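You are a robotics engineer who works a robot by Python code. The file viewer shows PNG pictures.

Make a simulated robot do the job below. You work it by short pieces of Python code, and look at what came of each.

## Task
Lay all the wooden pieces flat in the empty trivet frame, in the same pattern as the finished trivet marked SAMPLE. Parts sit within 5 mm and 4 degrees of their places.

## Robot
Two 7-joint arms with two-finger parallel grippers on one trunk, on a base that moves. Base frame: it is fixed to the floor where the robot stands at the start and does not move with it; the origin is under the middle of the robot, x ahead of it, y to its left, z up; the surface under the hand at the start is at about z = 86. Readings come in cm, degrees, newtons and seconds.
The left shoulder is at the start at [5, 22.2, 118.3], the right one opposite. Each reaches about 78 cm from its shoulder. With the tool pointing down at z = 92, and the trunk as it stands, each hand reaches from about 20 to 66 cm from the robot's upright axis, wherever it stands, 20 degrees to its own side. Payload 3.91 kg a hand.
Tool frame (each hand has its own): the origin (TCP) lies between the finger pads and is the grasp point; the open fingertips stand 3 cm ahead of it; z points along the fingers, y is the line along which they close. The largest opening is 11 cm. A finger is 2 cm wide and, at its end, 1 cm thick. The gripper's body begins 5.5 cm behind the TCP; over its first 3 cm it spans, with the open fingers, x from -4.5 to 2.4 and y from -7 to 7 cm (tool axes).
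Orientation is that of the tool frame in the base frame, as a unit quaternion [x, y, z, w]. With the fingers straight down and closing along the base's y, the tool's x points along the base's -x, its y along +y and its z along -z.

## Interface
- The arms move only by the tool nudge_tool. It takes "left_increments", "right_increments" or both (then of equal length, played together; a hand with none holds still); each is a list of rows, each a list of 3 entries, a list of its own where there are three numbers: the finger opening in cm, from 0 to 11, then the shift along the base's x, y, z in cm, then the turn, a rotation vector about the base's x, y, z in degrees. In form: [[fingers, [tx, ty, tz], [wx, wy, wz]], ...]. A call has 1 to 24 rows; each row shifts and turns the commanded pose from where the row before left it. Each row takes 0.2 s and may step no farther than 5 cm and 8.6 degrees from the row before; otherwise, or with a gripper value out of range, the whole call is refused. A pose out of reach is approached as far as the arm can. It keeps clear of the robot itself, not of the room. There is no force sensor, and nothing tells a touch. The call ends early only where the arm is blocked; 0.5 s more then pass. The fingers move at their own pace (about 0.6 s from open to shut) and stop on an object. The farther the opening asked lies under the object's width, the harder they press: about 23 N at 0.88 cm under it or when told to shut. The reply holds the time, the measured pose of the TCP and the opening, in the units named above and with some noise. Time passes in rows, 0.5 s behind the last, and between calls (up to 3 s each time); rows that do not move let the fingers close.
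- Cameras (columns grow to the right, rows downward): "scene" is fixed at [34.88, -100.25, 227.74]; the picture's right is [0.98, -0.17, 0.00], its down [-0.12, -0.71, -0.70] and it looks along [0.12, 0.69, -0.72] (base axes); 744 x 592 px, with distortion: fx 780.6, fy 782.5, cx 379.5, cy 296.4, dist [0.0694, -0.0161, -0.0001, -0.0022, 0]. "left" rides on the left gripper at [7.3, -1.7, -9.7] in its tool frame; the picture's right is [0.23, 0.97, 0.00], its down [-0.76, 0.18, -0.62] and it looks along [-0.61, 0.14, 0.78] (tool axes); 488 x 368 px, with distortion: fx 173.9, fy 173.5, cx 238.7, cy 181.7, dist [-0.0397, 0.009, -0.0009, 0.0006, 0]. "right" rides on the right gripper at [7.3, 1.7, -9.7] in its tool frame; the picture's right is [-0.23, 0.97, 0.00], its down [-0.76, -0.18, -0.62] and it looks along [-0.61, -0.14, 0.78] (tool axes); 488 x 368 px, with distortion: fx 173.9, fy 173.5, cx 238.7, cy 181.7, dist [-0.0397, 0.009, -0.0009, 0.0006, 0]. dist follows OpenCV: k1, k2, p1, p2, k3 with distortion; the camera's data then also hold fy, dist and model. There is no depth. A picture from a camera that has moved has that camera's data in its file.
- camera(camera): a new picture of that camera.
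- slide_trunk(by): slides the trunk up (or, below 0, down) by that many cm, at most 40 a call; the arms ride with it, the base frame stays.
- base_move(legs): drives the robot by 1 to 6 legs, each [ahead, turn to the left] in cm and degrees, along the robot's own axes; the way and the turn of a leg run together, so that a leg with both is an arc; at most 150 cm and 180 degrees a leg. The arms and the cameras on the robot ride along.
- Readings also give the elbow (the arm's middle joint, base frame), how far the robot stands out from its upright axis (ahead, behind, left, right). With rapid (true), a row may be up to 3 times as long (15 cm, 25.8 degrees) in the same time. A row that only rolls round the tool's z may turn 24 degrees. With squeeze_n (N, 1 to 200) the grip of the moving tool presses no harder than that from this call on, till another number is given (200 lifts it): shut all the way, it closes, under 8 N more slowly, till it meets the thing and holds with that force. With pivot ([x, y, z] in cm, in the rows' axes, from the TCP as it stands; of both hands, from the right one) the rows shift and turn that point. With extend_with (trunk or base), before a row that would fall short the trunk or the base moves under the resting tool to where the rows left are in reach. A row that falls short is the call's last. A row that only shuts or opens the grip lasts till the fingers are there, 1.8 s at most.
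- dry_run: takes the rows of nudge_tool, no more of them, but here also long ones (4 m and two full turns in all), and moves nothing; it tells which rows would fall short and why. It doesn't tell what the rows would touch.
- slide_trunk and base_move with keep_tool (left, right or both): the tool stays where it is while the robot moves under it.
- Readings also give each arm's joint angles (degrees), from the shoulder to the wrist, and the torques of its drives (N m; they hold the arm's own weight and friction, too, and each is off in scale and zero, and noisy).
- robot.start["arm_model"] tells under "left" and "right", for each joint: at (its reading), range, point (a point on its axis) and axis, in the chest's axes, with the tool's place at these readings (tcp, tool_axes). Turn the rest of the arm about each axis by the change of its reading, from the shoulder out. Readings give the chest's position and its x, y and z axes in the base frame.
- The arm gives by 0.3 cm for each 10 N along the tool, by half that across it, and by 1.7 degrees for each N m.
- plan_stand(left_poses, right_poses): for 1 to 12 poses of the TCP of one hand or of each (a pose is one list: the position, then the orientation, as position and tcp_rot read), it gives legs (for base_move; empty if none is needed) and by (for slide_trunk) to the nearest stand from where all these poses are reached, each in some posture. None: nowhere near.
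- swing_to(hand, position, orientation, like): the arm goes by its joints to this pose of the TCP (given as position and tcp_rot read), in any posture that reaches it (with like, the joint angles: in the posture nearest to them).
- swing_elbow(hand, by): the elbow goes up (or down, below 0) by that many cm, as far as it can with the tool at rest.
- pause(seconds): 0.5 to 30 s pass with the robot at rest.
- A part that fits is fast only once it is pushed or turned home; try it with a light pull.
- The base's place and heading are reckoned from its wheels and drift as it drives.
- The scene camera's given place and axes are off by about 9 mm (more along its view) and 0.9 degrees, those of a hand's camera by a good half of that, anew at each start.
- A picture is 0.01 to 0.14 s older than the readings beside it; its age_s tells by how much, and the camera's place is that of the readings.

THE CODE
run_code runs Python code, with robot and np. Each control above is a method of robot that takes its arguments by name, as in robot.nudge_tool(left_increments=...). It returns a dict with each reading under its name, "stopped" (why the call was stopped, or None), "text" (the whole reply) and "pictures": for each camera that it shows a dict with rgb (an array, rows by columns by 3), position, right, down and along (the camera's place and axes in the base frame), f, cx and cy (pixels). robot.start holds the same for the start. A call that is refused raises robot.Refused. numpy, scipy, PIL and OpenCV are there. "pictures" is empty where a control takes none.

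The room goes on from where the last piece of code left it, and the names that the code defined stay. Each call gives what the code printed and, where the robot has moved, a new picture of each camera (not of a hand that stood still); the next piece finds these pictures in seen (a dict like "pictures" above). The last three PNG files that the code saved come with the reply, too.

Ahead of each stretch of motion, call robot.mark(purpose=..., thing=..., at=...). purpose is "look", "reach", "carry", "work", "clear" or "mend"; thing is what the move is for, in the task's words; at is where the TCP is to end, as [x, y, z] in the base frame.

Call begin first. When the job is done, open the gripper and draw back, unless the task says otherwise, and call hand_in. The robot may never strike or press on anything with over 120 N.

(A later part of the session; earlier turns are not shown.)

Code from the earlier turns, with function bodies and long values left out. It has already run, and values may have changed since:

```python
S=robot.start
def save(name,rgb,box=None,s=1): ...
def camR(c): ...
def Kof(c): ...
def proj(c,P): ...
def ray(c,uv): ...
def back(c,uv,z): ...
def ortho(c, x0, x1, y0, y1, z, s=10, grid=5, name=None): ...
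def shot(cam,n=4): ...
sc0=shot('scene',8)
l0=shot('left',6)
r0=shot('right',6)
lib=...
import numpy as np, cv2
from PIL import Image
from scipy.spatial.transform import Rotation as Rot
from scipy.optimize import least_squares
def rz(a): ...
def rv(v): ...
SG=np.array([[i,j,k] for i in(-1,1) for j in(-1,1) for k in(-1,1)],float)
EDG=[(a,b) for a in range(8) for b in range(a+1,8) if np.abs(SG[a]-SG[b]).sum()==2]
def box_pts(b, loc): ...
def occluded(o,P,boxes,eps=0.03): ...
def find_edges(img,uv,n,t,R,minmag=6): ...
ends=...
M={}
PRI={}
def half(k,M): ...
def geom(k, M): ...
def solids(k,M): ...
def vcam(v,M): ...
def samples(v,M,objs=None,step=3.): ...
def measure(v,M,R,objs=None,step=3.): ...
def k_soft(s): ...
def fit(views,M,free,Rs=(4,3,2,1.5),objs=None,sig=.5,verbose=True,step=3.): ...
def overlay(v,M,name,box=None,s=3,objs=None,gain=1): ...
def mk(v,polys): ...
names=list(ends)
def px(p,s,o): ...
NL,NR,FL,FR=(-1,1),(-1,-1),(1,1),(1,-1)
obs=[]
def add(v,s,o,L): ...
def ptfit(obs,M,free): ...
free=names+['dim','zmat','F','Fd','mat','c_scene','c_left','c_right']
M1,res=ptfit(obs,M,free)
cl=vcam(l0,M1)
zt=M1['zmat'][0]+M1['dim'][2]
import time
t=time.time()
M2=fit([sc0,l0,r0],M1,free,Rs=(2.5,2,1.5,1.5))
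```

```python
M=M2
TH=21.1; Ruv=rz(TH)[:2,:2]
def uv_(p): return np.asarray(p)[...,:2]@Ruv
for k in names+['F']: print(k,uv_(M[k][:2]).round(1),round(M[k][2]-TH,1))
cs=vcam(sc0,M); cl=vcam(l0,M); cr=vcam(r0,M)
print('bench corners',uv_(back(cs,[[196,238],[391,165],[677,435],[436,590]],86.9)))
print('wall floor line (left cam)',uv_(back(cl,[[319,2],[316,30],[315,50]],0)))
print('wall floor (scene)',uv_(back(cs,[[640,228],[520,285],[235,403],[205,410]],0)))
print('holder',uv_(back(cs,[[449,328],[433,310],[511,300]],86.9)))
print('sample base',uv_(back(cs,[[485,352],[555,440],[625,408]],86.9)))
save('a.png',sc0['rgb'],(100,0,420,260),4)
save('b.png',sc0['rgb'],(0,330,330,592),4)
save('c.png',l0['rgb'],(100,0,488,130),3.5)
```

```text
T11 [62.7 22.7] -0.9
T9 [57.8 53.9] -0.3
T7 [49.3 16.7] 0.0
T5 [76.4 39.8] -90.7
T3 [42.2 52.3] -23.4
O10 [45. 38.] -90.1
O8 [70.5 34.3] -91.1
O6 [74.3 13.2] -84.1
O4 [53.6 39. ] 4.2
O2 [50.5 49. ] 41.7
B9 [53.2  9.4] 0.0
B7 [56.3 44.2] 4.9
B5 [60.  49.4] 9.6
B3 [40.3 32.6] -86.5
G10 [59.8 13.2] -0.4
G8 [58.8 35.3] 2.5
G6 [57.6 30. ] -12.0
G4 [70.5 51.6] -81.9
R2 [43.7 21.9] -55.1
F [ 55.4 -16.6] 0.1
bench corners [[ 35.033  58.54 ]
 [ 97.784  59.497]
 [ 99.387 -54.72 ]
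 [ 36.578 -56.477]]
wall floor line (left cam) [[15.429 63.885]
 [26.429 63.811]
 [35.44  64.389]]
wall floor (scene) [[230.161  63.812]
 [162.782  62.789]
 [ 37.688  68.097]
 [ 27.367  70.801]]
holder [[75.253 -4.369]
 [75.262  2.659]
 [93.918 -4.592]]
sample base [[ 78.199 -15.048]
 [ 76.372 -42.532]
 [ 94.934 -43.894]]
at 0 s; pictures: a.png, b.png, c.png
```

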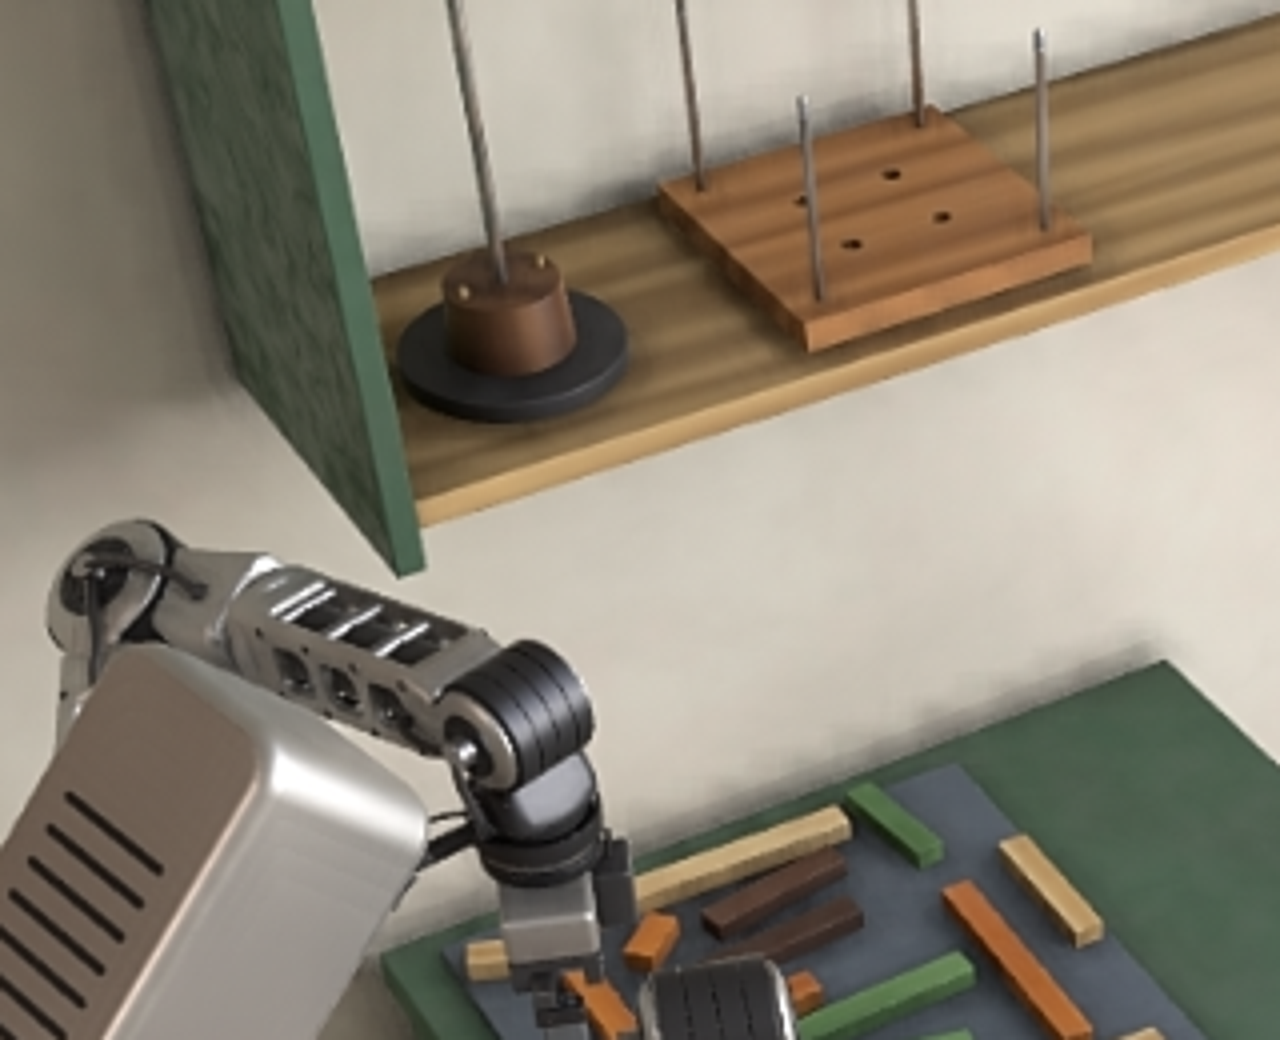

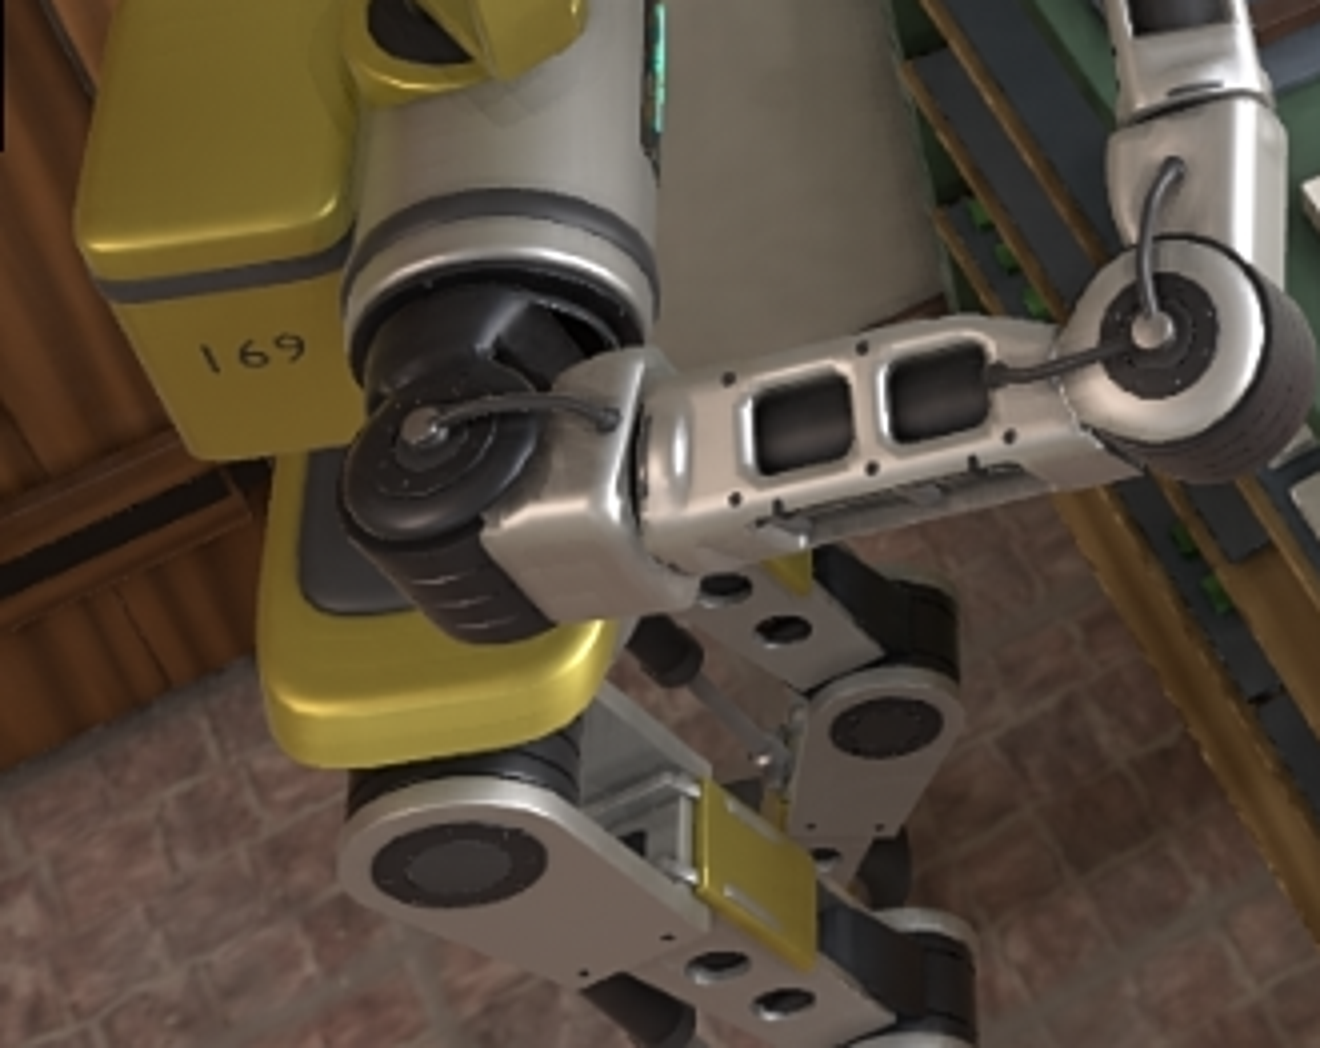

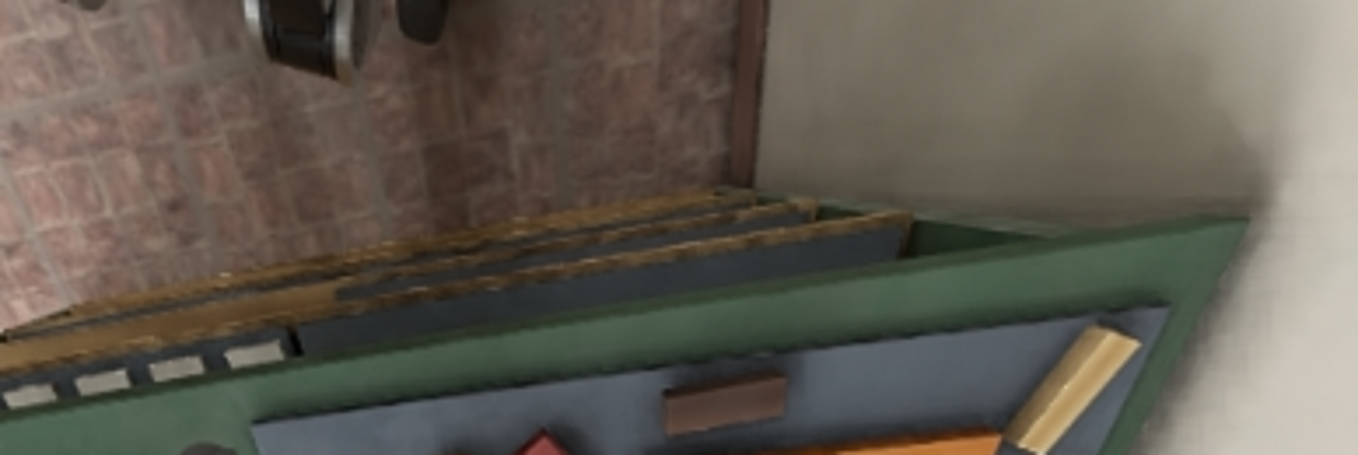

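```python
nv=np.r_[Ruv[:,1],0]; nu=np.r_[Ruv[:,0],0]
def onplane(c,uv,n,d):
    r=ray(c,uv); t=(d-c['position']@n)/(r@n); P=c['position']+r*t[:,None]; return np.c_[uv_(P),P[:,2]]
print('baseboard foot',uv_(back(cl,px([[741,5],[736,100],[731,180]],3.5,(100,0)),0)))
print('baseboard top',onplane(cl,px([[768,5],[762,100],[757,180]],3.5,(100,0)),nv,61))
for w in(60,62):
    a=onplane(cs,px([[237,375],[372,280],[1278,12]],4,(100,0)),nv,w); print(w,a)
    print(' front',uv_(back(cs,px([[400,577],[424,570]],4,(100,0)),a[0,2])),uv_(back(cs,px([[418,500],[1278,228]],4,(100,0)),a[1,2])))
save('a.png',sc0['rgb'],(490,170,744,320),5)
save('b.png',l0['rgb'],(0,100,488,368),2.8)
save('c.png',sc0['rgb'],(170,160,330,320),7)
```

```text
baseboard foot [[14.552 59.913]
 [25.2   60.352]
 [35.427 60.627]]
baseboard top [[15.846 61.     7.948]
 [25.836 61.     9.443]
 [35.213 61.    10.812]]
60 [[ 34.693  60.    130.325]
 [ 43.624  60.    133.795]
 [106.456  60.    134.587]]
 front [[35.118 36.276]
 [36.467 36.23 ]] [[37.225 37.375]
 [92.188 37.861]]
62 [[ 35.159  62.    129.15 ]
 [ 44.198  62.    132.662]
 [107.789  62.    133.464]]
 front [[35.589 37.99 ]
 [36.954 37.944]] [[37.722 39.102]
 [93.348 39.594]]
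at 0 s; pictures: a.png, b.png, c.png
```

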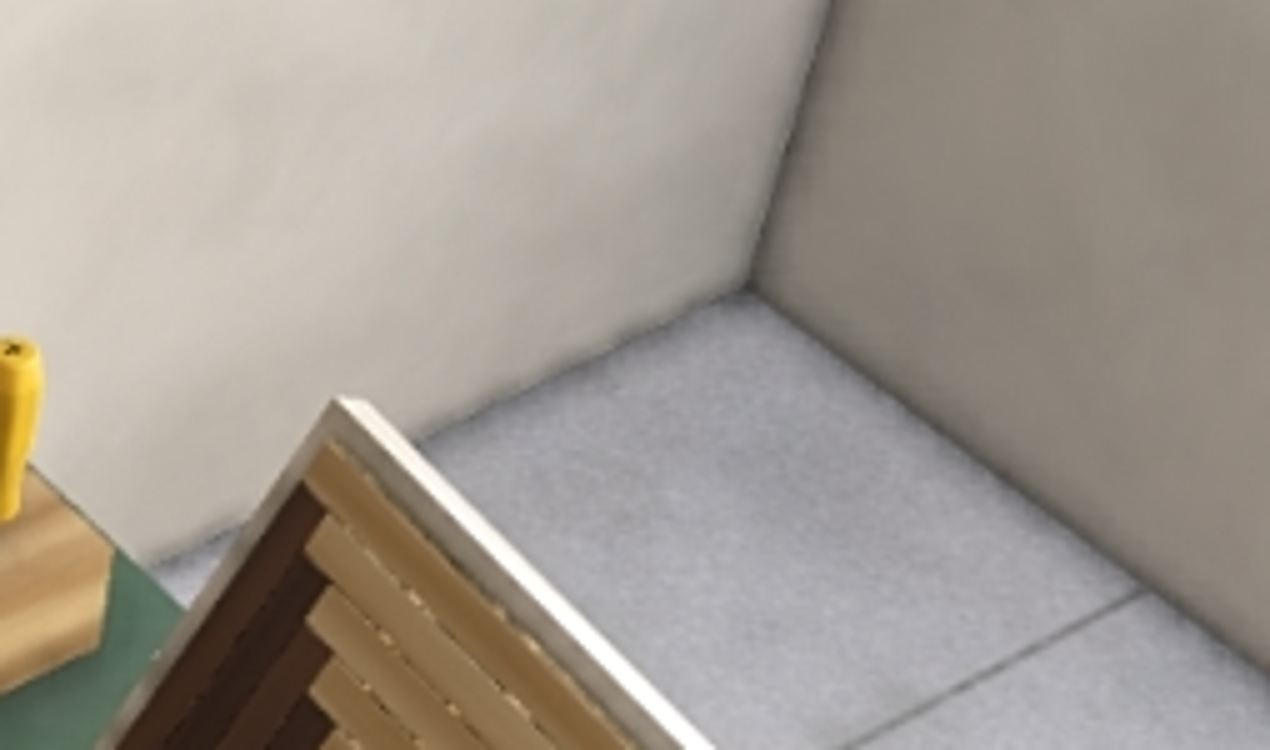

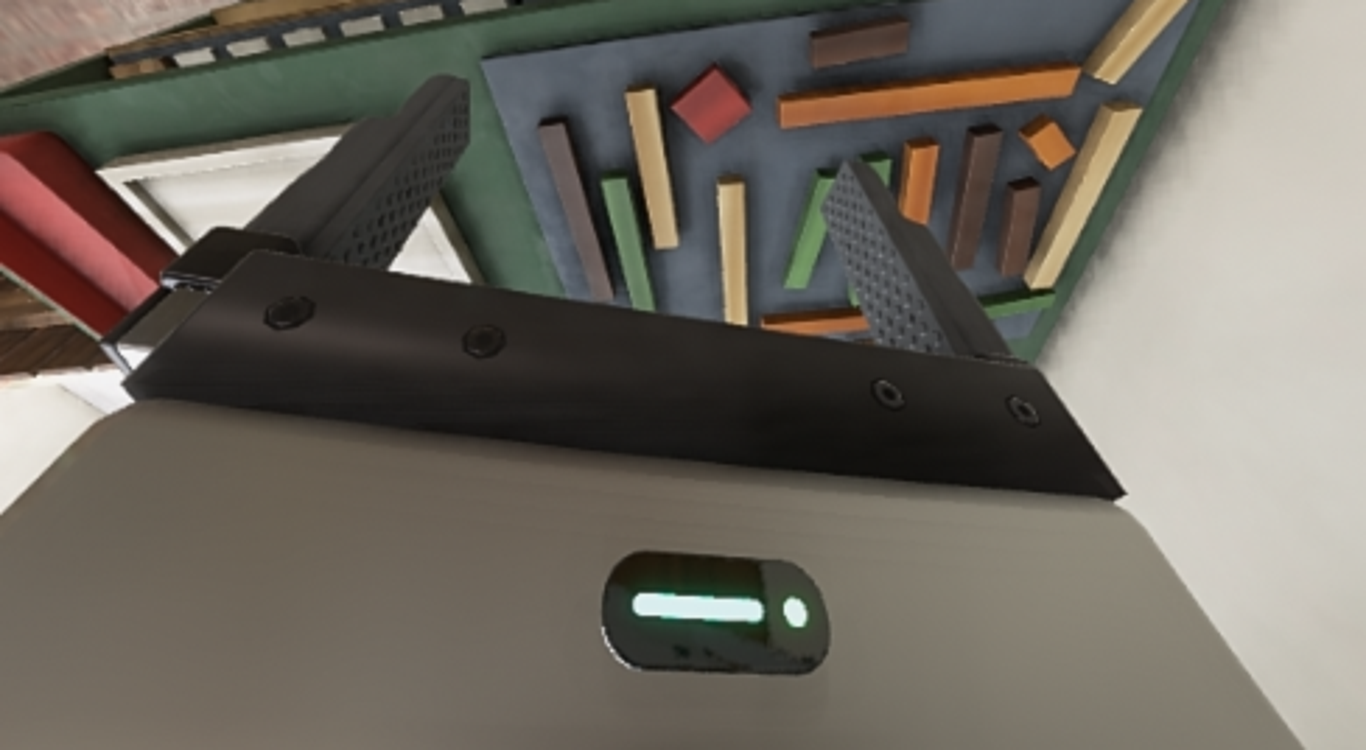

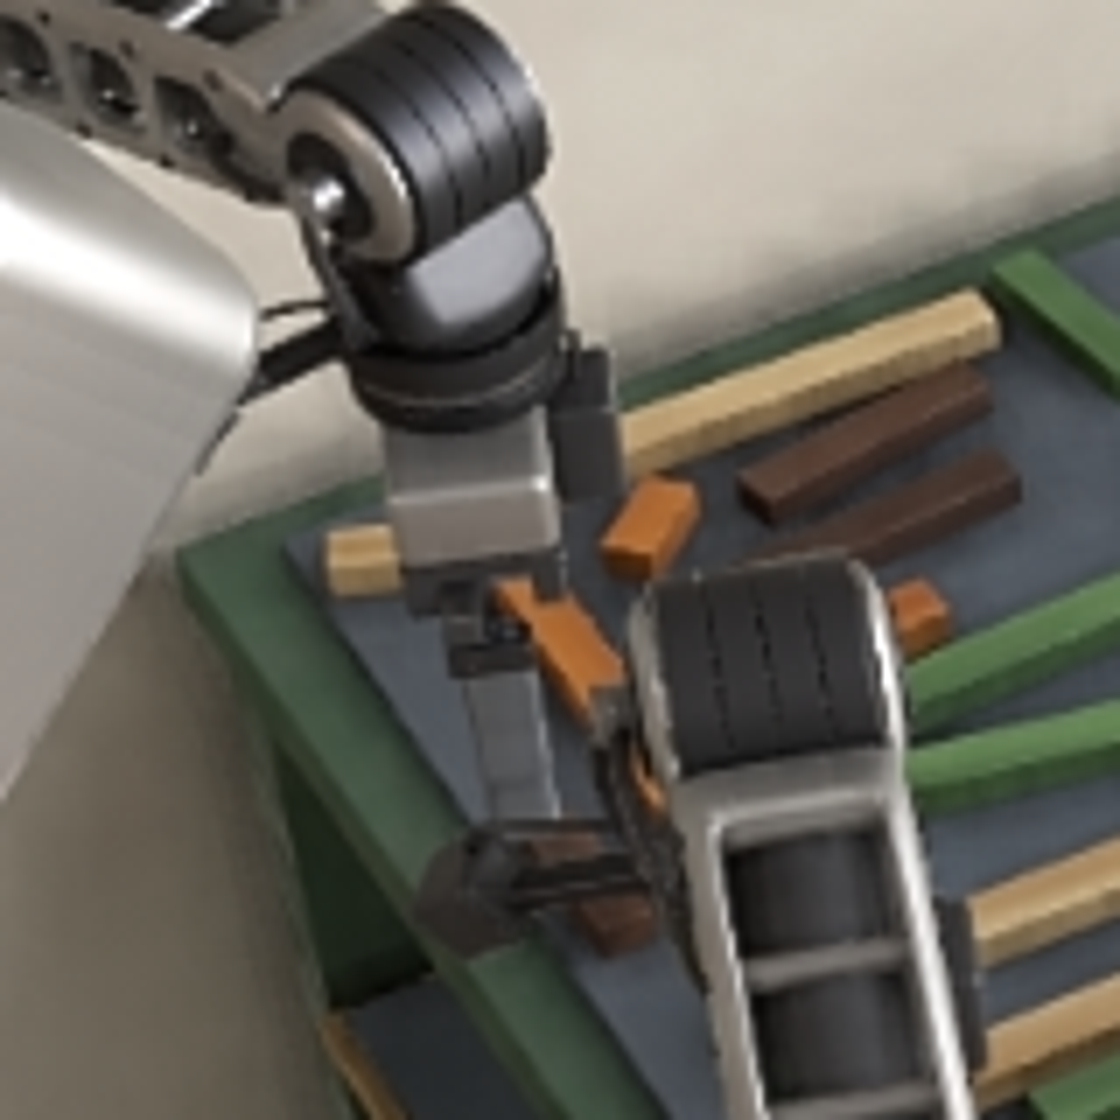

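```python
AM=S['arm_model']
def fk(side,q):
    a=AM[side]; R=np.eye(3); t=np.zeros(3); pts=[]
    for i in range(7):
        p=np.array(a['point'][i]); ax=np.array(a['axis'][i]); ax=ax/np.linalg.norm(ax)
        pts.append(R@p+t)
        Q=rv(ax*(q[i]-a['at'][i])); t=R@(p-Q@p)+t; R=R@Q
    return R@np.array(a['tcp'])+t, R@np.array(a['tool_axes']).T, np.array(pts)
D0=np.diag([-1.,1,-1])
def Rt(psi): return rz(psi)@D0
def quat(R): return Rot.from_matrix(R).as_quat()
def xy_(uv): return np.asarray(uv)@Ruv.T
# slots: (u,v) centre in pitches from frame centre, direction (0 = along u, 90 = along v)
SL={}
for i,n in enumerate((11,9,7,5,3)): SL['T%d'%n]=(5-i,0,90)
for i,n in enumerate((10,8,6,4,2)): SL['O%d'%n]=(-.5,-(5-i),0)
for i,n in enumerate((10,8,6,4)): SL['G%d'%n]=(-(5-i),.5,90)
for i,n in enumerate((9,7,5,3)): SL['B%d'%n]=(0,5-i,0)
SL['R2']=(-.5,.5,0)
G=np.zeros((11,11),int)
for k,(a,b,d) in SL.items():
    n=int(k[1:]); w=2 if k[0]=='R' else 1; l,m=(n,w) if d==0 else (w,n)
    G[int(5.5+a-l/2):int(5.5+a+l/2),int(5.5+b-m/2):int(5.5+b+m/2)]+=1
print((G==1).all())
def slot(k,M):
    a,b,d=SL[k]; F=M['F']; return np.r_[F[:2]+rz(F[2])[:2,:2]@np.array([a,b])*M['dim'][0],F[2]+d]
poses=[]
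for k,psi in [('T5',90),('G4',98),('O6',96),('T9',180),('T3',157),('B3',93),('R2',125)]:
    poses.append([*M[k][:2],91.5,*quat(Rt(psi+TH))])
for k,psi in [('T11',90),('O10',180),('G10',90)]:
    poses.append([*slot(k,M)[:2],92.5,*quat(Rt(psi+TH))])
r=robot.plan_stand(left_poses=[[float(x) for x in p] for p in poses]); print(r['text'])
ny=np.array([0,1.,0])
def ony(c,uv,y):
    r=ray(c,uv); t=(y-c['position'][1])/r[:,1]; return c['position']+r*t[:,None]
for y in(-13,-16,-19): print(y,ony(cs,px([[460,865],[605,630],[585,710],[265,660],[415,432]],4,(0,330)),y))
print('left knee',ony(cs,px([[885,725],[962,710]],4,(0,330)),8))
print('head',ony(cs,[[192,210],[62,283],[125,160],[208,205]],-9))
```

```text
True
legs: None
by: None
-13 [[ -7.469 -13.     74.241]
 [  3.763 -13.     93.697]
 [  1.435 -13.     86.962]
 [-11.25  -13.     95.723]
 [ -0.689 -13.    111.47 ]]
-16 [[ -6.025 -16.     79.531]
 [  4.82  -16.     98.316]
 [  2.571 -16.     91.814]
 [ -9.676 -16.    100.272]
 [  0.521 -16.    115.476]]
-19 [[ -4.582 -19.     84.821]
 [  5.876 -19.    102.936]
 [  3.708 -19.     96.665]
 [ -8.102 -19.    104.821]
 [  1.731 -19.    119.483]]
left knee [[10.556  8.    45.598]
 [15.464  8.    45.89 ]]
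head [[ 22.346  -9.    156.309]
 [  1.476  -9.    145.267]
 [ 15.322  -9.    165.767]
 [ 24.691  -9.    156.896]]
at 0 s; pictures: scene
```

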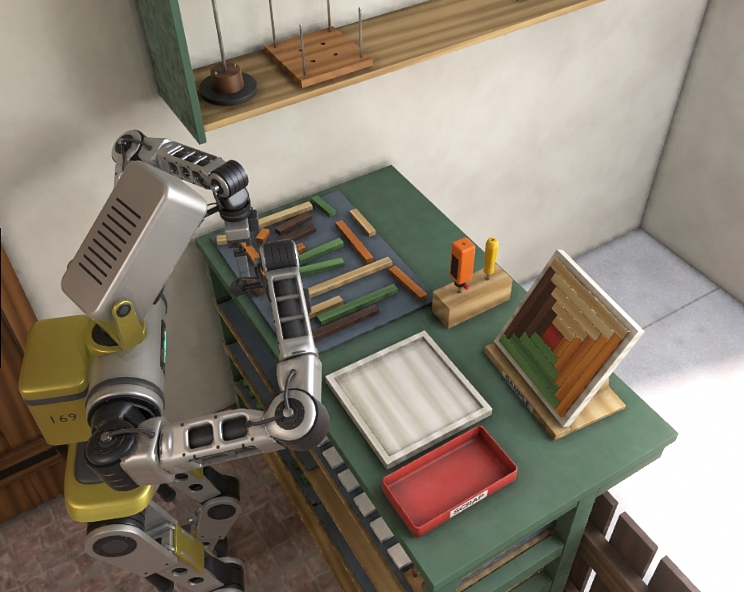

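```python
def tri(obs):
    A=np.zeros((3,3));b=np.zeros(3)
    for c,uv in obs:
        d=ray(c,[uv])[0]; Pm=np.eye(3)-np.outer(d,d); A+=Pm; b+=Pm@c['position']
    P=np.linalg.solve(A,b); return P,[np.round(proj(c,P[None])[0]-uv,1) for c,uv in obs]
for a,b in [((910,213),(120,655)),((815,203),(163,835))]:
    P,e=tri([(cl,px(a,3.5,(100,0))),(cs,px(b,4.5,(190,160)))]); print(uv_(P),P[2],e)
CMD={s:[np.array(S[s+'_position'],float),Rot.from_quat(S[s+'_tcp_rot']).as_matrix(),11.] for s in('left','right')}
def ease(n):
    if n<=2: return np.arange(1,n+1)/n
    w=np.ones(n); w[0]=.55; w[-1]=.45
    return np.cumsum(w)/w.sum()
def lin_rows(side,p,dpsi,g,n):
    p0,R0,g0=CMD[side]; s=np.diff(np.r_[0,ease(n)])
    return [[float(g),[float(x) for x in (np.array(p)-p0)*a],[0.,0.,float(dpsi*a)]] for a in s]
L=lin_rows('left',[36,16,103],31,3.6,13); Rr=lin_rows('right',[20,-45,105],-60,11,13)
print(robot.dry_run(left_increments=L,right_increments=Rr)['text'])
```

```text
[35.378 54.624] 63.935818661172995 [array([-0.1,  0.1]), array([-0.1, -0. ])]
[35.571 54.559] 46.246371026895794 [array([-0.,  0.]), array([ 0., -0.])]
every row is in reach
at 0 s; pictures: scene
```

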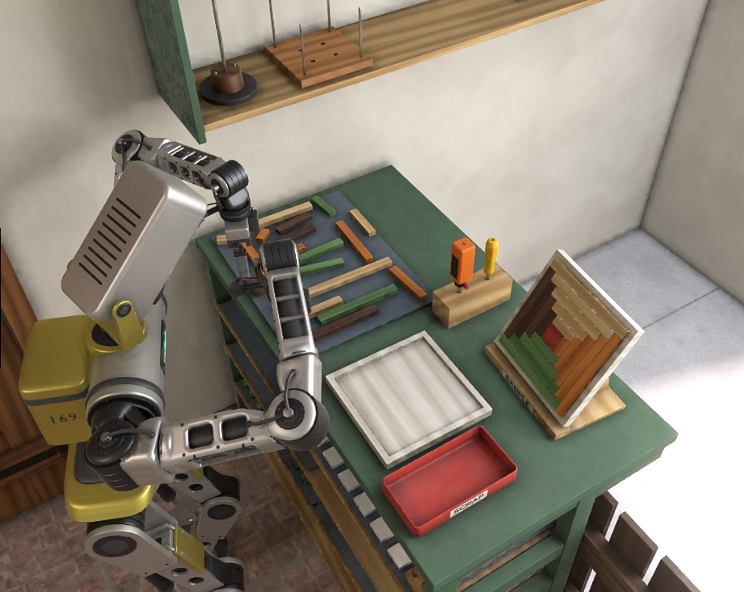

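```python
def show(r):
    print('stop',r['stopped'],'| t',r['clock'],'| p',r['left_position'],'w',r['left_width'],'| elbow uvz',uv_(np.array(r['left_elbow'])).round(1),r['left_elbow'][2],'| q',r['left_joint angles'],'| chest z',r['chest position'][2])
robot.mark(purpose='reach',thing='longest light wooden piece (right arm makes room)',at=[36,16,103])
r=robot.nudge_tool(left_increments=L,right_increments=Rr)
print(r['text']); print(r['pictures'].keys())
CMD['left']=[np.array([36,16,103.]),rz(31)@CMD['left'][1],3.6]
lastr=r
l1=shot('left',4); sc1=shot('scene',6)
```

```text
clock: 3.2
left_position: [36.13, 15.76, 102.92]
left_tcp_rot: [-0.265, 0.964, 0.001, 0.003]
left_width: 3.62
left_joint angles: [-47.4, 142.7, 48.2, 122.1, -66.7, 63.8, -82.3]
left_joint torques: [10.48, 1.88, 3.71, -2.05, -0.07, -0.01, -0.1]
left_elbow: [23.76, 39.13, 133.97]
right_position: [19.8, -45.27, 105.3]
right_tcp_rot: [0.501, 0.866, 0.0, -0.001]
right_width: 10.99
right_joint angles: [90.1, 120.0, -76.3, 130.7, -80.9, 100.5, -108.3]
right_joint torques: [-0.07, -0.38, 5.39, 0.22, -0.1, 0.27, 0.1]
right_elbow: [-8.13, -49.1, 118.87]
left joints allow a turn about the tool's z of: [90.0, -250.0]
right joints allow a turn about the tool's z of: [280.0, -60.0]
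trunk travel left (down, up): [-42.5, 5.7]
robot x, y, heading: [0.14, 0.07, 0.1]
stands out: [41.0, 29.3, 46.2, 54.9]
chest position: [-0.07, 0.15, 118.15]
chest axes: [[1.0, 0.0, -0.0001], [0.0, 1.0, 0.0], [0.0001, 0.0, 1.0]]
dict_keys([])
at 3 s; pictures: scene, right, left
```

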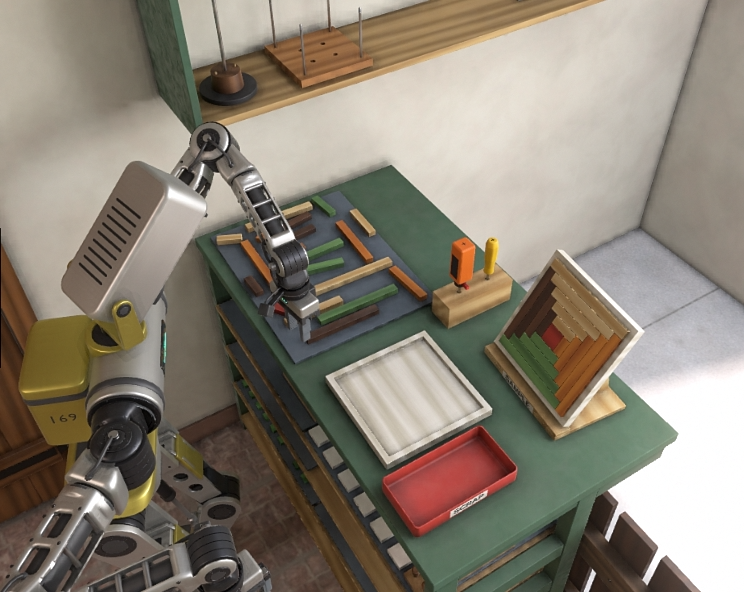

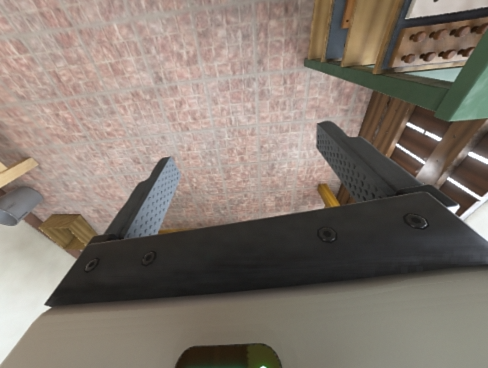

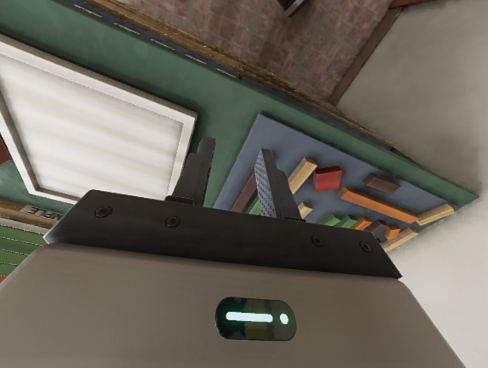

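```python
CAMT=np.array([7.3,-1.7,-9.7])
def jac(side,q):
    a=AM[side]; R=np.eye(3); t=np.zeros(3); ps=[];axs=[]
    for i in range(7):
        p=np.array(a['point'][i]); ax=np.array(a['axis'][i]); ax=ax/np.linalg.norm(ax)
        ps.append(R@p+t); axs.append(R@ax)
        Q=rv(ax*(q[i]-a['at'][i])); t=R@(p-Q@p)+t; R=R@Q
    tcp=R@np.array(a['tcp'])+t; ps=np.array(ps); axs=np.array(axs)
    return tcp,R@np.array(a['tool_axes']).T,np.vstack([np.cross(axs,tcp-ps).T,axs.T]),ps
def dik(side,q,p,R,W=None,it=6):
    q=np.array(q,float); W=np.ones(7) if W is None else W
    for i in range(it):
        t,Rq,J,_=jac(side,q); e=np.r_[p-t,Rot.from_matrix(R@Rq.T).as_rotvec()]
        Jw=J/W; q+=np.degrees((Jw.T@np.linalg.solve(Jw@Jw.T+1e-6*np.eye(6),e))/W)
    return q
ch=np.array([-0.07,0.15,118.17])
for side,rows in(('left',L),('right',Rr)):
    q=np.array(S[side+'_joint angles']); p,R,_=fk(side,q); R=Rot.from_matrix(R).as_matrix()
    for row in rows:
        for j in range(4):
            p=p+np.array(row[1])/4; R=rv(np.array(row[2])/4)@R; q=dik(side,q,p,R,it=2)
        if side=='left': e=fk(side,q)[2][3]+ch; print(uv_(e).round(1),e[2].round(1))
    print(side,q.round(1),lastr[side+'_joint angles'],fk(side,lastr[side+'_joint angles'])[0]+ch,lastr[side+'_position'])
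Rc0=camR(l0)@Rot.from_quat(S['left_tcp_rot']).as_matrix(); print(Rc0, (l0['position']-S['left_position'])@Rot.from_quat(S['left_tcp_rot']).as_matrix())
print(l1['all'], seen['left']['position'])
save('a.png',sc1['rgb'],(140,60,330,250),5)
```

```text
[24.3 45. ] 127.3
[24.8 43.9] 129.5
[25.5 42.5] 131.4
[26.4 41. ] 133.0
[27.4 39.4] 134.3
[28.4 37.6] 135.4
[29.5 35.8] 136.3
[30.5 34. ] 136.9
[31.4 32.1] 137.4
[32.3 30.2] 137.7
[33.1 28.3] 137.8
[33.9 26.4] 137.8
[34.2 25.5] 137.8
left [-38.7 150.1  37.  122.1 -57.8  54.2 -88.3] [-47.4, 142.7, 48.2, 122.1, -66.7, 63.8, -82.3] [ 35.968  15.931 102.79 ] [36.13, 15.76, 102.92]
right [  85.7  120.5  -74.3  131.1  -80.3   97.5 -108.3] [90.1, 120.0, -76.3, 130.7, -80.9, 100.5, -108.3] [ 19.805 -45.089 105.149] [19.8, -45.27, 105.3]
[[ 0.227  0.974  0.003]
 [-0.762  0.179 -0.622]
 [-0.607  0.139  0.783]] [ 7.394 -1.806 -9.618]
[{'position': array([ 30.42,  10.54, 112.58]), 'right': array([-0.693,  0.721, -0.002]), 'down': array([0.561, 0.542, 0.626]), 'along': array([ 0.452,  0.433, -0.78 ])}, {'position': array([ 30.42,  10.54, 112.58]), 'right': array([-0.693,  0.721, -0.002]), 'down': array([0.561, 0.542, 0.626]), 'along': array([ 0.452,  0.433, -0.78 ])}, {'position': array([ 30.42,  10.54, 112.58]), 'right': array([-0.693,  0.721, -0.002]), 'down': array([0.561, 0.542, 0.626]), 'along': array([ 0.452,  0.433, -0.78 ])}, {'position': array([ 30.42,  10.54, 112.58]), 'right': array([-0.693,  0.721, -0.002]), 'down': array([0.561, 0.542, 0.626]), 'along': array([ 0.452,  0.433, -0.78 ])}] [ 30.42  10.54 112.58]
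at 3 s; pictures: a.png
```

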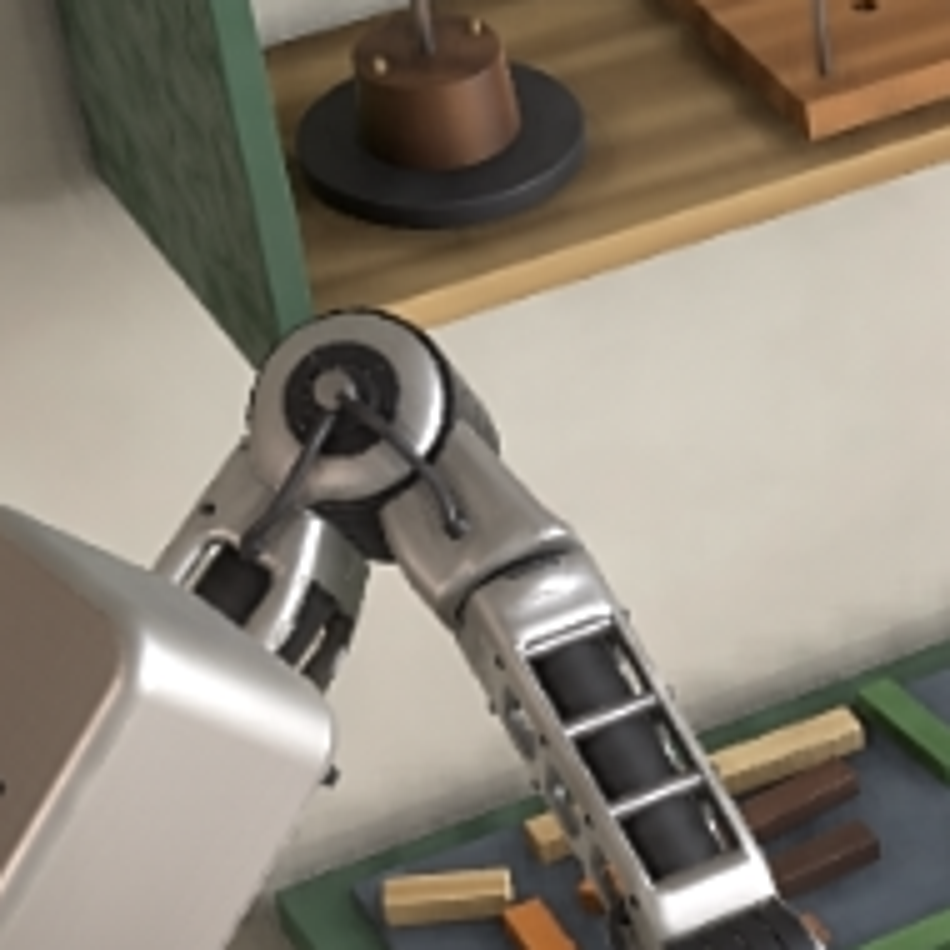

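```python
RNG=np.array(AM['left']['range'])
def ik_sw(p,R,ez,q0):
    # IK in the chest frame with elbow height ez (chest frame)
    def f(q):
        t,Rq,P=fk('left',q); return np.r_[t-p,30*Rot.from_matrix(R@Rq.T).as_rotvec(),.1*(P[3][2]-ez)]
    s=least_squares(f,np.clip(q0,RNG[:,0]+1,RNG[:,1]-1),bounds=(RNG[:,0],RNG[:,1])); return s.x,np.abs(s.fun[:6]).max()
ORDER='T11 O10 T9 O8 T7 O6 T5 O4 T3 O2 R2 B3 G4 B5 G6 B7 G8 B9 G10'.split()
def near180(a,c): return c+((a-c+90)%180-90)
def shelf_d(P):
    u,v=uv_(P); return np.linalg.norm([max(35.2-u,0),max(37-v,0),max(129.3-P[2],0)])
def sim(stand,q,verbose=True,zc=118.17):
    uc,vc,h=stand; C=np.r_[xy_([uc,vc]),zc]; Rb=rz(h+TH)
    p,R,_=fk('left',q); psi=np.degrees(np.arctan2(-R[1,0],-R[0,0]))
    for k in ORDER:
        pk=near180(M[k][2]-TH,135 if k!='T11' else 0); s=slot(k,M); ps=near180(s[2]-TH,135)
        for nm,xy,a in(('pick',M[k][:2],pk),('put ',s[:2],ps)):
            worst=99; 
            for z in(97,91.5,97):
                tg=(np.r_[xy,z]-C)@Rb; a2=a-h; n=int(max(np.linalg.norm(tg-p),abs(a2-psi)/3)/2)+1
                for i in range(1,n+1):
                    q=dik('left',q,p+(tg-p)*i/n,Rt(psi+(a2-psi)*i/n),it=3); E=Rb@fk('left',q)[2][3]+C; worst=min(worst,shelf_d(E))
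                p=tg;psi=a2
                if z<92: qq=q.copy(); EE=E
            if verbose: print(k,nm,qq.round(0),'elbow',uv_(EE).round(0),EE[2].round(0),'shelf',round(worst,1),'LIM' if((qq<RNG[:,0]+3)|(qq>RNG[:,1]-3)).any() else '')
qA,e=ik_sw(np.array([36,16,103.])-ch,Rt(31),-3,[80,40,-85,122,-70,100,-80]); print(qA.round(1),e)
sim((9.5,1.3,-32),qA)
```

```text
[ 80.5  46.1 -71.1 121.9 -89.3 103.7 -74.1] 2.757641055945822e-12
T11 pick [  63.   91.  -78.  106.  -94.   75. -133.] elbow [43. 42.] 118.0 shelf 10.7 
T11 put  [  75.   19.  -75.   55. -107.   90.  -23.] elbow [53.  9.] 111.0 shelf 11.3 
O10 pick [  65.  135. -100.  128.  -93.   57.  -66.] elbow [22. 46.] 126.0 shelf 6.2 
O10 put  [  73.    0.  -74.   54. -113.   92.   83.] elbow [49.  1.] 110.0 shelf 5.8 
T9 pick [ 61. 113. -96.  74. -68.  63. -14.] elbow [33. 46.] 123.0 shelf 4.7 
T9 put  [  72.   20.  -71.   63. -111.   93.  -18.] elbow [53. 10.] 110.0 shelf 5.2 
O8 pick [ 54.  89. -68.  76. -87.  76. -72.] elbow [43. 41.] 117.0 shelf 11.1 
O8 put  [  71.    5.  -72.   62. -115.   95.   85.] elbow [50.  3.] 109.0 shelf 11.1 
T7 pick [  42.   96.  -64.  137. -103.   72.   77.] elbow [41. 43.] 120.0 shelf 8.2 
T7 put  [  70.   21.  -70.   69. -112.   95.  -14.] elbow [53. 11.] 109.0 shelf 10.2 
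O6 pick [  62.   60.  -62.   73. -104.   89.  -43.] elbow [51. 31.] 111.0 shelf 17.3 
O6 put  [  67.    9.  -67.   69. -119.   99.   86.] elbow [50.  5.] 107.0 shelf 17.6 
T5 pick [ 55.  74. -55.  42. -97.  84. -93.] elbow [48. 37.] 114.0 shelf 13.4 
T5 put  [  67.   21.  -67.   75. -115.   97.  -10.] elbow [53. 11.] 108.0 shelf 13.6 
O4 pick [ 44. 121. -83. 112. -79.  51.  24.] elbow [32. 45.] 128.0 shelf 2.2 
O4 put  [  63.   12.  -63.   76. -121.  102.   86.] elbow [51.  7.] 106.0 shelf 1.6 
T3 pick [  58.  139. -107.  104.  -71.   49.  -37.] elbow [21. 45.] 129.0 shelf 0.6 
T3 put  [  62.   20.  -61.   80. -119.  102.   -8.] elbow [52. 11.] 106.0 shelf 1.5 
O2 pick [ 40. 126. -93.  99. -61.  44.  34.] elbow [30. 44.] 130.0 shelf 0.0 
O2 put  [-74. 169.  50.  82. -65.  58.  89.] elbow [52.  6.] 125.0 shelf 0.0 LIM
R2 pick [ -45.   45.   40.  148. -119.  107.   -2.] elbow [26. 43.] 103.0 shelf 2.8 LIM
R2 put  [  50.   16.  -48.   89. -132.  112.   82.] elbow [49. 11.] 101.0 shelf 14.5 LIM
B3 pick [ -48.   18.   65.  143. -123.  116.  -73.] elbow [14. 37.] 99.0 shelf 17.7 LIM
B3 put  [  41.   13.  -33.   94. -145.  121.   71.] elbow [46. 12.] 97.0 shelf 31.3 LIM
G4 pick [  17.   79.  -10.   36. -102.   86. -101.] elbow [44. 40.] 113.0 shelf 13.6 
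G4 put  [-63. 172.  37.  95. -57.  45.   2.] elbow [50.  6.] 130.0 shelf 0.0 LIM
B5 pick [ 13. 115. -70.  80. -44.  48.  -6.] elbow [39. 42.] 129.0 shelf 0.0 
B5 put  [-55. 174.  20.  98. -36.  34.  70.] elbow [48.  6.] 133.0 shelf 0.0 LIM
G6 pick [ -8. 125. -42. 114. -63.  34.  18.] elbow [42. 37.] 134.0 shelf 0.2 
G6 put  [-62. 173.  39.  99. -60.  44.   8.] elbow [50.  5.] 131.0 shelf 0.8 LIM
B7 pick [ 14. 122. -72.  98. -51.  40.   1.] elbow [37. 41.] 132.0 shelf 0.0 
B7 put  [-54. 171.  19. 102. -41.  33.  72.] elbow [49.  8.] 134.0 shelf 0.0 LIM
G8 pick [ -0. 122. -52. 106. -58.  38.  19.] elbow [41. 39.] 133.0 shelf 0.0 
G8 put  [-62. 174.  40. 102. -62.  44.  13.] elbow [49.  5.] 131.0 shelf 0.0 LIM
B9 pick [-40. 154.  -4. 127. -62.  19.  72.] elbow [48. 19.] 137.0 shelf 13.5 LIM
B9 put  [-53. 166.  19. 106. -47.  32.  75.] elbow [50. 10.] 134.0 shelf 14.9 LIM
G10 pick [-39. 139.  -3. 114. -61.  33.  56.] elbow [49. 26.] 134.0 shelf 8.8 
G10 put  [-61. 175.  41. 105. -64.  43.  18.] elbow [49.  4.] 131.0 shelf 9.8 LIM
at 3 s; pictures: none, as the robot has not moved
```

```python
def seg_shelf(Pw):  # min distance of shoulder-elbow-wrist polyline from shelf
    pts=[Pw[1]+(Pw[3]-Pw[1])*t for t in(.5,.75,1)]+[Pw[3]+(Pw[5]-Pw[3])*t for t in(.33,.66,1)]
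    return min(shelf_d(p) for p in pts)
def best_ik(p,R,ezs,q0s,q6max=104):
    for ez in ezs:
        for q0 in q0s:
            q,e=ik_sw(p,R,ez,q0)
            if e<.02 and abs(q[5])<q6max and q[0]>-55 and abs(q[2])<135 and q[1]<90: return q
    return None
def sim2(stand,zc,reset=True,zh=98,verbose=True,q6max=106):
    uc,vc,h=stand; C=np.r_[xy_([uc,vc]),zc]; Rb=rz(h+TH); q=None; out=[]
    def line(q,p,psi,tg,a2):
        n=int(max(np.linalg.norm(tg-p),abs(a2-psi)/3)/2)+1; w=99
        for i in range(1,n+1):
            q=dik('left',q,p+(tg-p)*i/n,Rt(psi+(a2-psi)*i/n),it=3); w=min(w,seg_shelf(fk('left',q)[2]@Rb.T+C))
        return q,w
    for k in ORDER:
        pk=near180(M[k][2]-TH,135 if k!='T11' else 0)-h; s=slot(k,M); ps=near180(s[2]-TH,135)-h
        T=lambda xy,z:(np.r_[xy,z]-C)@Rb
        txt=''
        if q is None or reset:
            q2=best_ik(T(M[k][:2],zh),Rt(pk),np.arange(102,125,1.5)-zc,[[20,60,-30,90,-100,100,pk-180+20]],q6max)
            if q2 is None: print(k,'no ik'); continue
            if q is not None:
                F=[fk('left',q+(q2-q)*t) for t in np.linspace(0,1,15)]
                Z=[(f[0]@Rb.T+C) for f in F]
                txt='swing z %.1f..%.1f tilt %.0f shelf %.1f maxv %.1f maxu %.1f'%(min(z[2] for z in Z),max(z[2] for z in Z),max(np.degrees(np.arccos(min(1,-f[1][2,2]))) for f in F),min(seg_shelf(f[2]@Rb.T+C) for f in F),max(uv_(z)[1] for z in Z),max(uv_(z)[0] for z in Z))
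            q=q2; w0=99
        else: q,w0=line(q,p,psi,T(M[k][:2],zh),pk)
        q,w1=line(q,T(M[k][:2],zh),pk,T(M[k][:2],91.3),pk); qa=q.copy()
        q,w2=line(q,T(M[k][:2],91.3),pk,T(M[k][:2],95),pk)
        q,w3=line(q,T(M[k][:2],95),pk,T(s[:2],95),ps)
        q,w4=line(q,T(s[:2],95),ps,T(s[:2],92.3),ps); qb=q.copy()
        q,w5=line(q,T(s[:2],92.3),ps,T(s[:2],zh),ps); p=T(s[:2],zh); psi=ps
        if verbose: print(k,qa.round(0).astype(int),'ez %.0f'%(fk('left',qa)[2][3][2]+zc),qb.round(0).astype(int),'ez %.0f'%(fk('left',qb)[2][3][2]+zc),'shelf %.1f'%min(w0,w1,w2,w3),txt)
np.set_printoptions(linewidth=200)
print('rows only, 118');sim2((9.5,1.3,-32),118.17,False)
print('rows only, 123');sim2((13,0,-26),123,False)
print('reset, 118');sim2((9.5,1.3,-32),118.17,True)
```

```text
rows only, 118
T11 [ -10   71   10  106 -108   95 -137] ez 109 [  60    8  -35   56 -144  106  -34] ez 105 shelf 16.8 
O10 [ -38   24   69  128 -127  120  -88] ez 97 [  53  -21  -14   54 -182  110   57] ez 103 shelf 12.3 
T9 [ -12   48   71   73 -152  114  -32] ez 100 [  55    6  -30   63 -151  111  -33] ez 103 shelf 12.3 
O8 [   9   58   20   76 -130  107  -83] ez 103 [  49  -18  -16   63 -179  114   57] ez 101 shelf 12.6 
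T7 [  -2   14   25  137 -158  140   23] ez 90 [  53    7  -32   70 -148  113  -29] ez 102 shelf 23.7 
O6 [  40   42  -13   73 -137  109  -55] ez 102 [  46  -14  -20   70 -174  118   58] ez 100 shelf 23.7 
T5 [  38   62   -3   42 -133   97  -99] ez 108 [  50    7  -32   75 -148  115  -26] ez 100 shelf 12.3 
O4 [ -10   29   62  112 -150  129   -8] ez 93 [  42  -15  -15   76 -181  121   53] ez 98 shelf 12.3 
T3 [ -34   26   88  104 -138  121  -55] ez 97 [  47    5  -31   80 -151  118  -24] ez 99 shelf 12.3 
O2 [  -8   32   80   99 -162  128    4] ez 94 [  39  -15  -12   82 -185  123   49] ez 97 shelf 12.3 
R2 [ -20   17   38  147 -143  134  -29] ez 91 [  35  -13  -10   90 -186  127   45] ez 96 shelf 19.5 
B3 [ -35   12   67  143 -132  127  -83] ez 94 [  33  -14   -5   95 -191  128   36] ez 95 shelf 13.1 
G4 [  21   68   23   36 -139   96 -107] ez 109 [  37    0  -28   96 -159  127  -22] ez 95 shelf 12.3 
B5 [   2   43   66   80 -163  120  -22] ez 98 [  31  -11   -4   99 -190  130   35] ez 94 shelf 12.3 
G6 [   4   25   47  114 -161  133  -17] ez 92 [  34   -2  -28   99 -162  129  -21] ez 95 shelf 14.2 
B7 [  -1   33   67   98 -164  128  -23] ez 94 [  29  -11   -1  103 -192  132   31] ez 94 shelf 12.3 
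G8 [   7   27   54  106 -168  131  -16] ez 93 [  31   -5  -29  103 -166  131  -21] ez 94 shelf 12.4 
B9 [  13    1   17  127 -184  140   12] ez 90 [  27  -10    1  106 -193  133   27] ez 93 shelf 30.2 
G10 [  20    9   24  114 -181  135    6] ez 91 [  28   -7  -30  105 -168  133  -20] ez 93 shelf 26.8 
rows only, 123
T11 [  -2   61   -1  107 -118   95 -139] ez 109 [  52   -2  -29   57 -158  104  -38] ez 106 shelf 14.7 
O10 [ -39   20   59  127 -134  112  -92] ez 101 [  44  -33   -8   54 -197  104   51] ez 106 shelf 12.3 
T9 [  -2   41   66   75 -161  111  -38] ez 102 [  46   -5  -24   64 -166  109  -39] ez 104 shelf 12.3 
O8 [  13   45   20   78 -143  107  -88] ez 103 [  39  -31   -9   62 -198  107   48] ez 105 shelf 12.6 
T7 [  -6   -1   23  136 -179  130    4] ez 93 [  43   -5  -25   70 -165  111  -36] ez 103 shelf 23.7 
O6 [  35   28   -4   75 -154  109  -62] ez 102 [  36  -28  -12   69 -196  111   47] ez 103 shelf 22.9 
T5 [  34   51    7   47 -145   96 -101] ez 109 [  40   -6  -26   76 -167  114  -35] ez 102 shelf 12.3 
O4 [  -3   18   59  112 -166  125  -22] ez 95 [  31  -30   -8   76 -202  112   41] ez 102 shelf 12.3 
T3 [ -24   22   83  103 -149  118  -65] ez 98 [  36   -9  -23   80 -173  116  -36] ez 100 shelf 12.3 
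O2 [   5   23   79   99 -180  123  -12] ez 96 [  28  -33   -3   81 -209  112   34] ez 102 shelf 12.3 
R2 [ -21   -1   33  146 -167  127  -53] ez 95 [  24  -33   -2   89 -212  114   28] ez 101 shelf 19.5 
B3 [ -31    2   60  141 -148  121  -98] ez 97 [  23  -34    4   94 -216  114   20] ez 101 shelf 13.1 
G4 [  27   54   36   40 -161   96 -113] ez 109 [  21  -20  -19   95 -193  122  -45] ez 98 shelf 12.3 
B5 [  20   30   70   81 -190  115  -41] ez 100 [  22  -37    9   99 -221  113   13] ez 102 shelf 12.3 
G6 [  17    3   53  114 -194  126  -47] ez 95 [  16  -26  -18   98 -202  121  -50] ez 98 shelf 14.2 
B7 [  20   18   72   99 -196  121  -50] ez 97 [  22  -41   15  102 -227  110    5] ez 103 shelf 12.3 
G8 [  25    6   64  106 -204  121  -47] ez 97 [  10  -33  -16  101 -212  118  -56] ez 99 shelf 12.4 
B9 [  14  -31   30  126 -219  118  -21] ez 98 [  21  -41   17  106 -228  111    1] ez 102 shelf 30.2 
G10 [  26  -21   39  114 -216  118  -25] ez 98 [   5  -36  -19  104 -216  117  -57] ez 99 shelf 26.8 
reset, 118
T11 [ -10   71   10  106 -108   95 -137] ez 109 [  60    8  -35   56 -144  106  -34] ez 105 shelf 16.8 
O10 no ik
T9 no ik
O8 [   2   69   10   76 -113   96  -76] ez 108 [  54   -8  -34   63 -155  112   69] ez 102 shelf 14.2 swing z 86.7..98.0 tilt 15 shelf 12.6 maxv 34.3 maxu 70.7
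T7 no ik
O6 [  53   57  -47   73 -112   94  -45] ez 109 [  59    4  -52   70 -133  107   80] ez 104 shelf 19.7 swing z 95.6..98.0 tilt 1 shelf 19.4 maxv 13.2 maxu 74.3
T5 [  38   63   -5   42 -130   96  -98] ez 109 [  51    8  -34   75 -146  115  -24] ez 101 shelf 14.0 swing z 91.9..98.0 tilt 7 shelf 12.3 maxv 39.8 maxu 77.6
O4 no ik
T3 no ik
O2 no ik
R2 no ik
B3 no ik
G4 [  23   66   26   36 -144   97 -108] ez 109 [  35   -4  -24   96 -166  128  -27] ez 95 shelf 14.0 swing z 88.7..98.0 tilt 11 shelf 12.3 maxv 51.6 maxu 74.4
B5 no ik
G6 [ -47   63   47  114 -108   94   23] ez 109 [-74 162  56  99 -77  60  15] ez 125 shelf 5.2 swing z 83.0..98.0 tilt 18 shelf 14.2 maxv 30.9 maxu 57.6
B7 no ik
G8 no ik
B9 [  25   69  -34  127 -110   96   78] ez 108 [  47   36  -47  106 -120  110   84] ez 102 shelf 18.5 swing z 98.0..107.3 tilt 20 shelf 0.0 maxv 20.4 maxu 64.2
G10 [  20   69  -23  114 -109   96   62] ez 108 [  54   18  -62  105 -121  111   15] ez 102 shelf 18.3 swing z 96.4..98.0 tilt 3 shelf 18.2 maxv 13.2 maxu 59.8
at 3 s; pictures: none, as the robot has not moved
```

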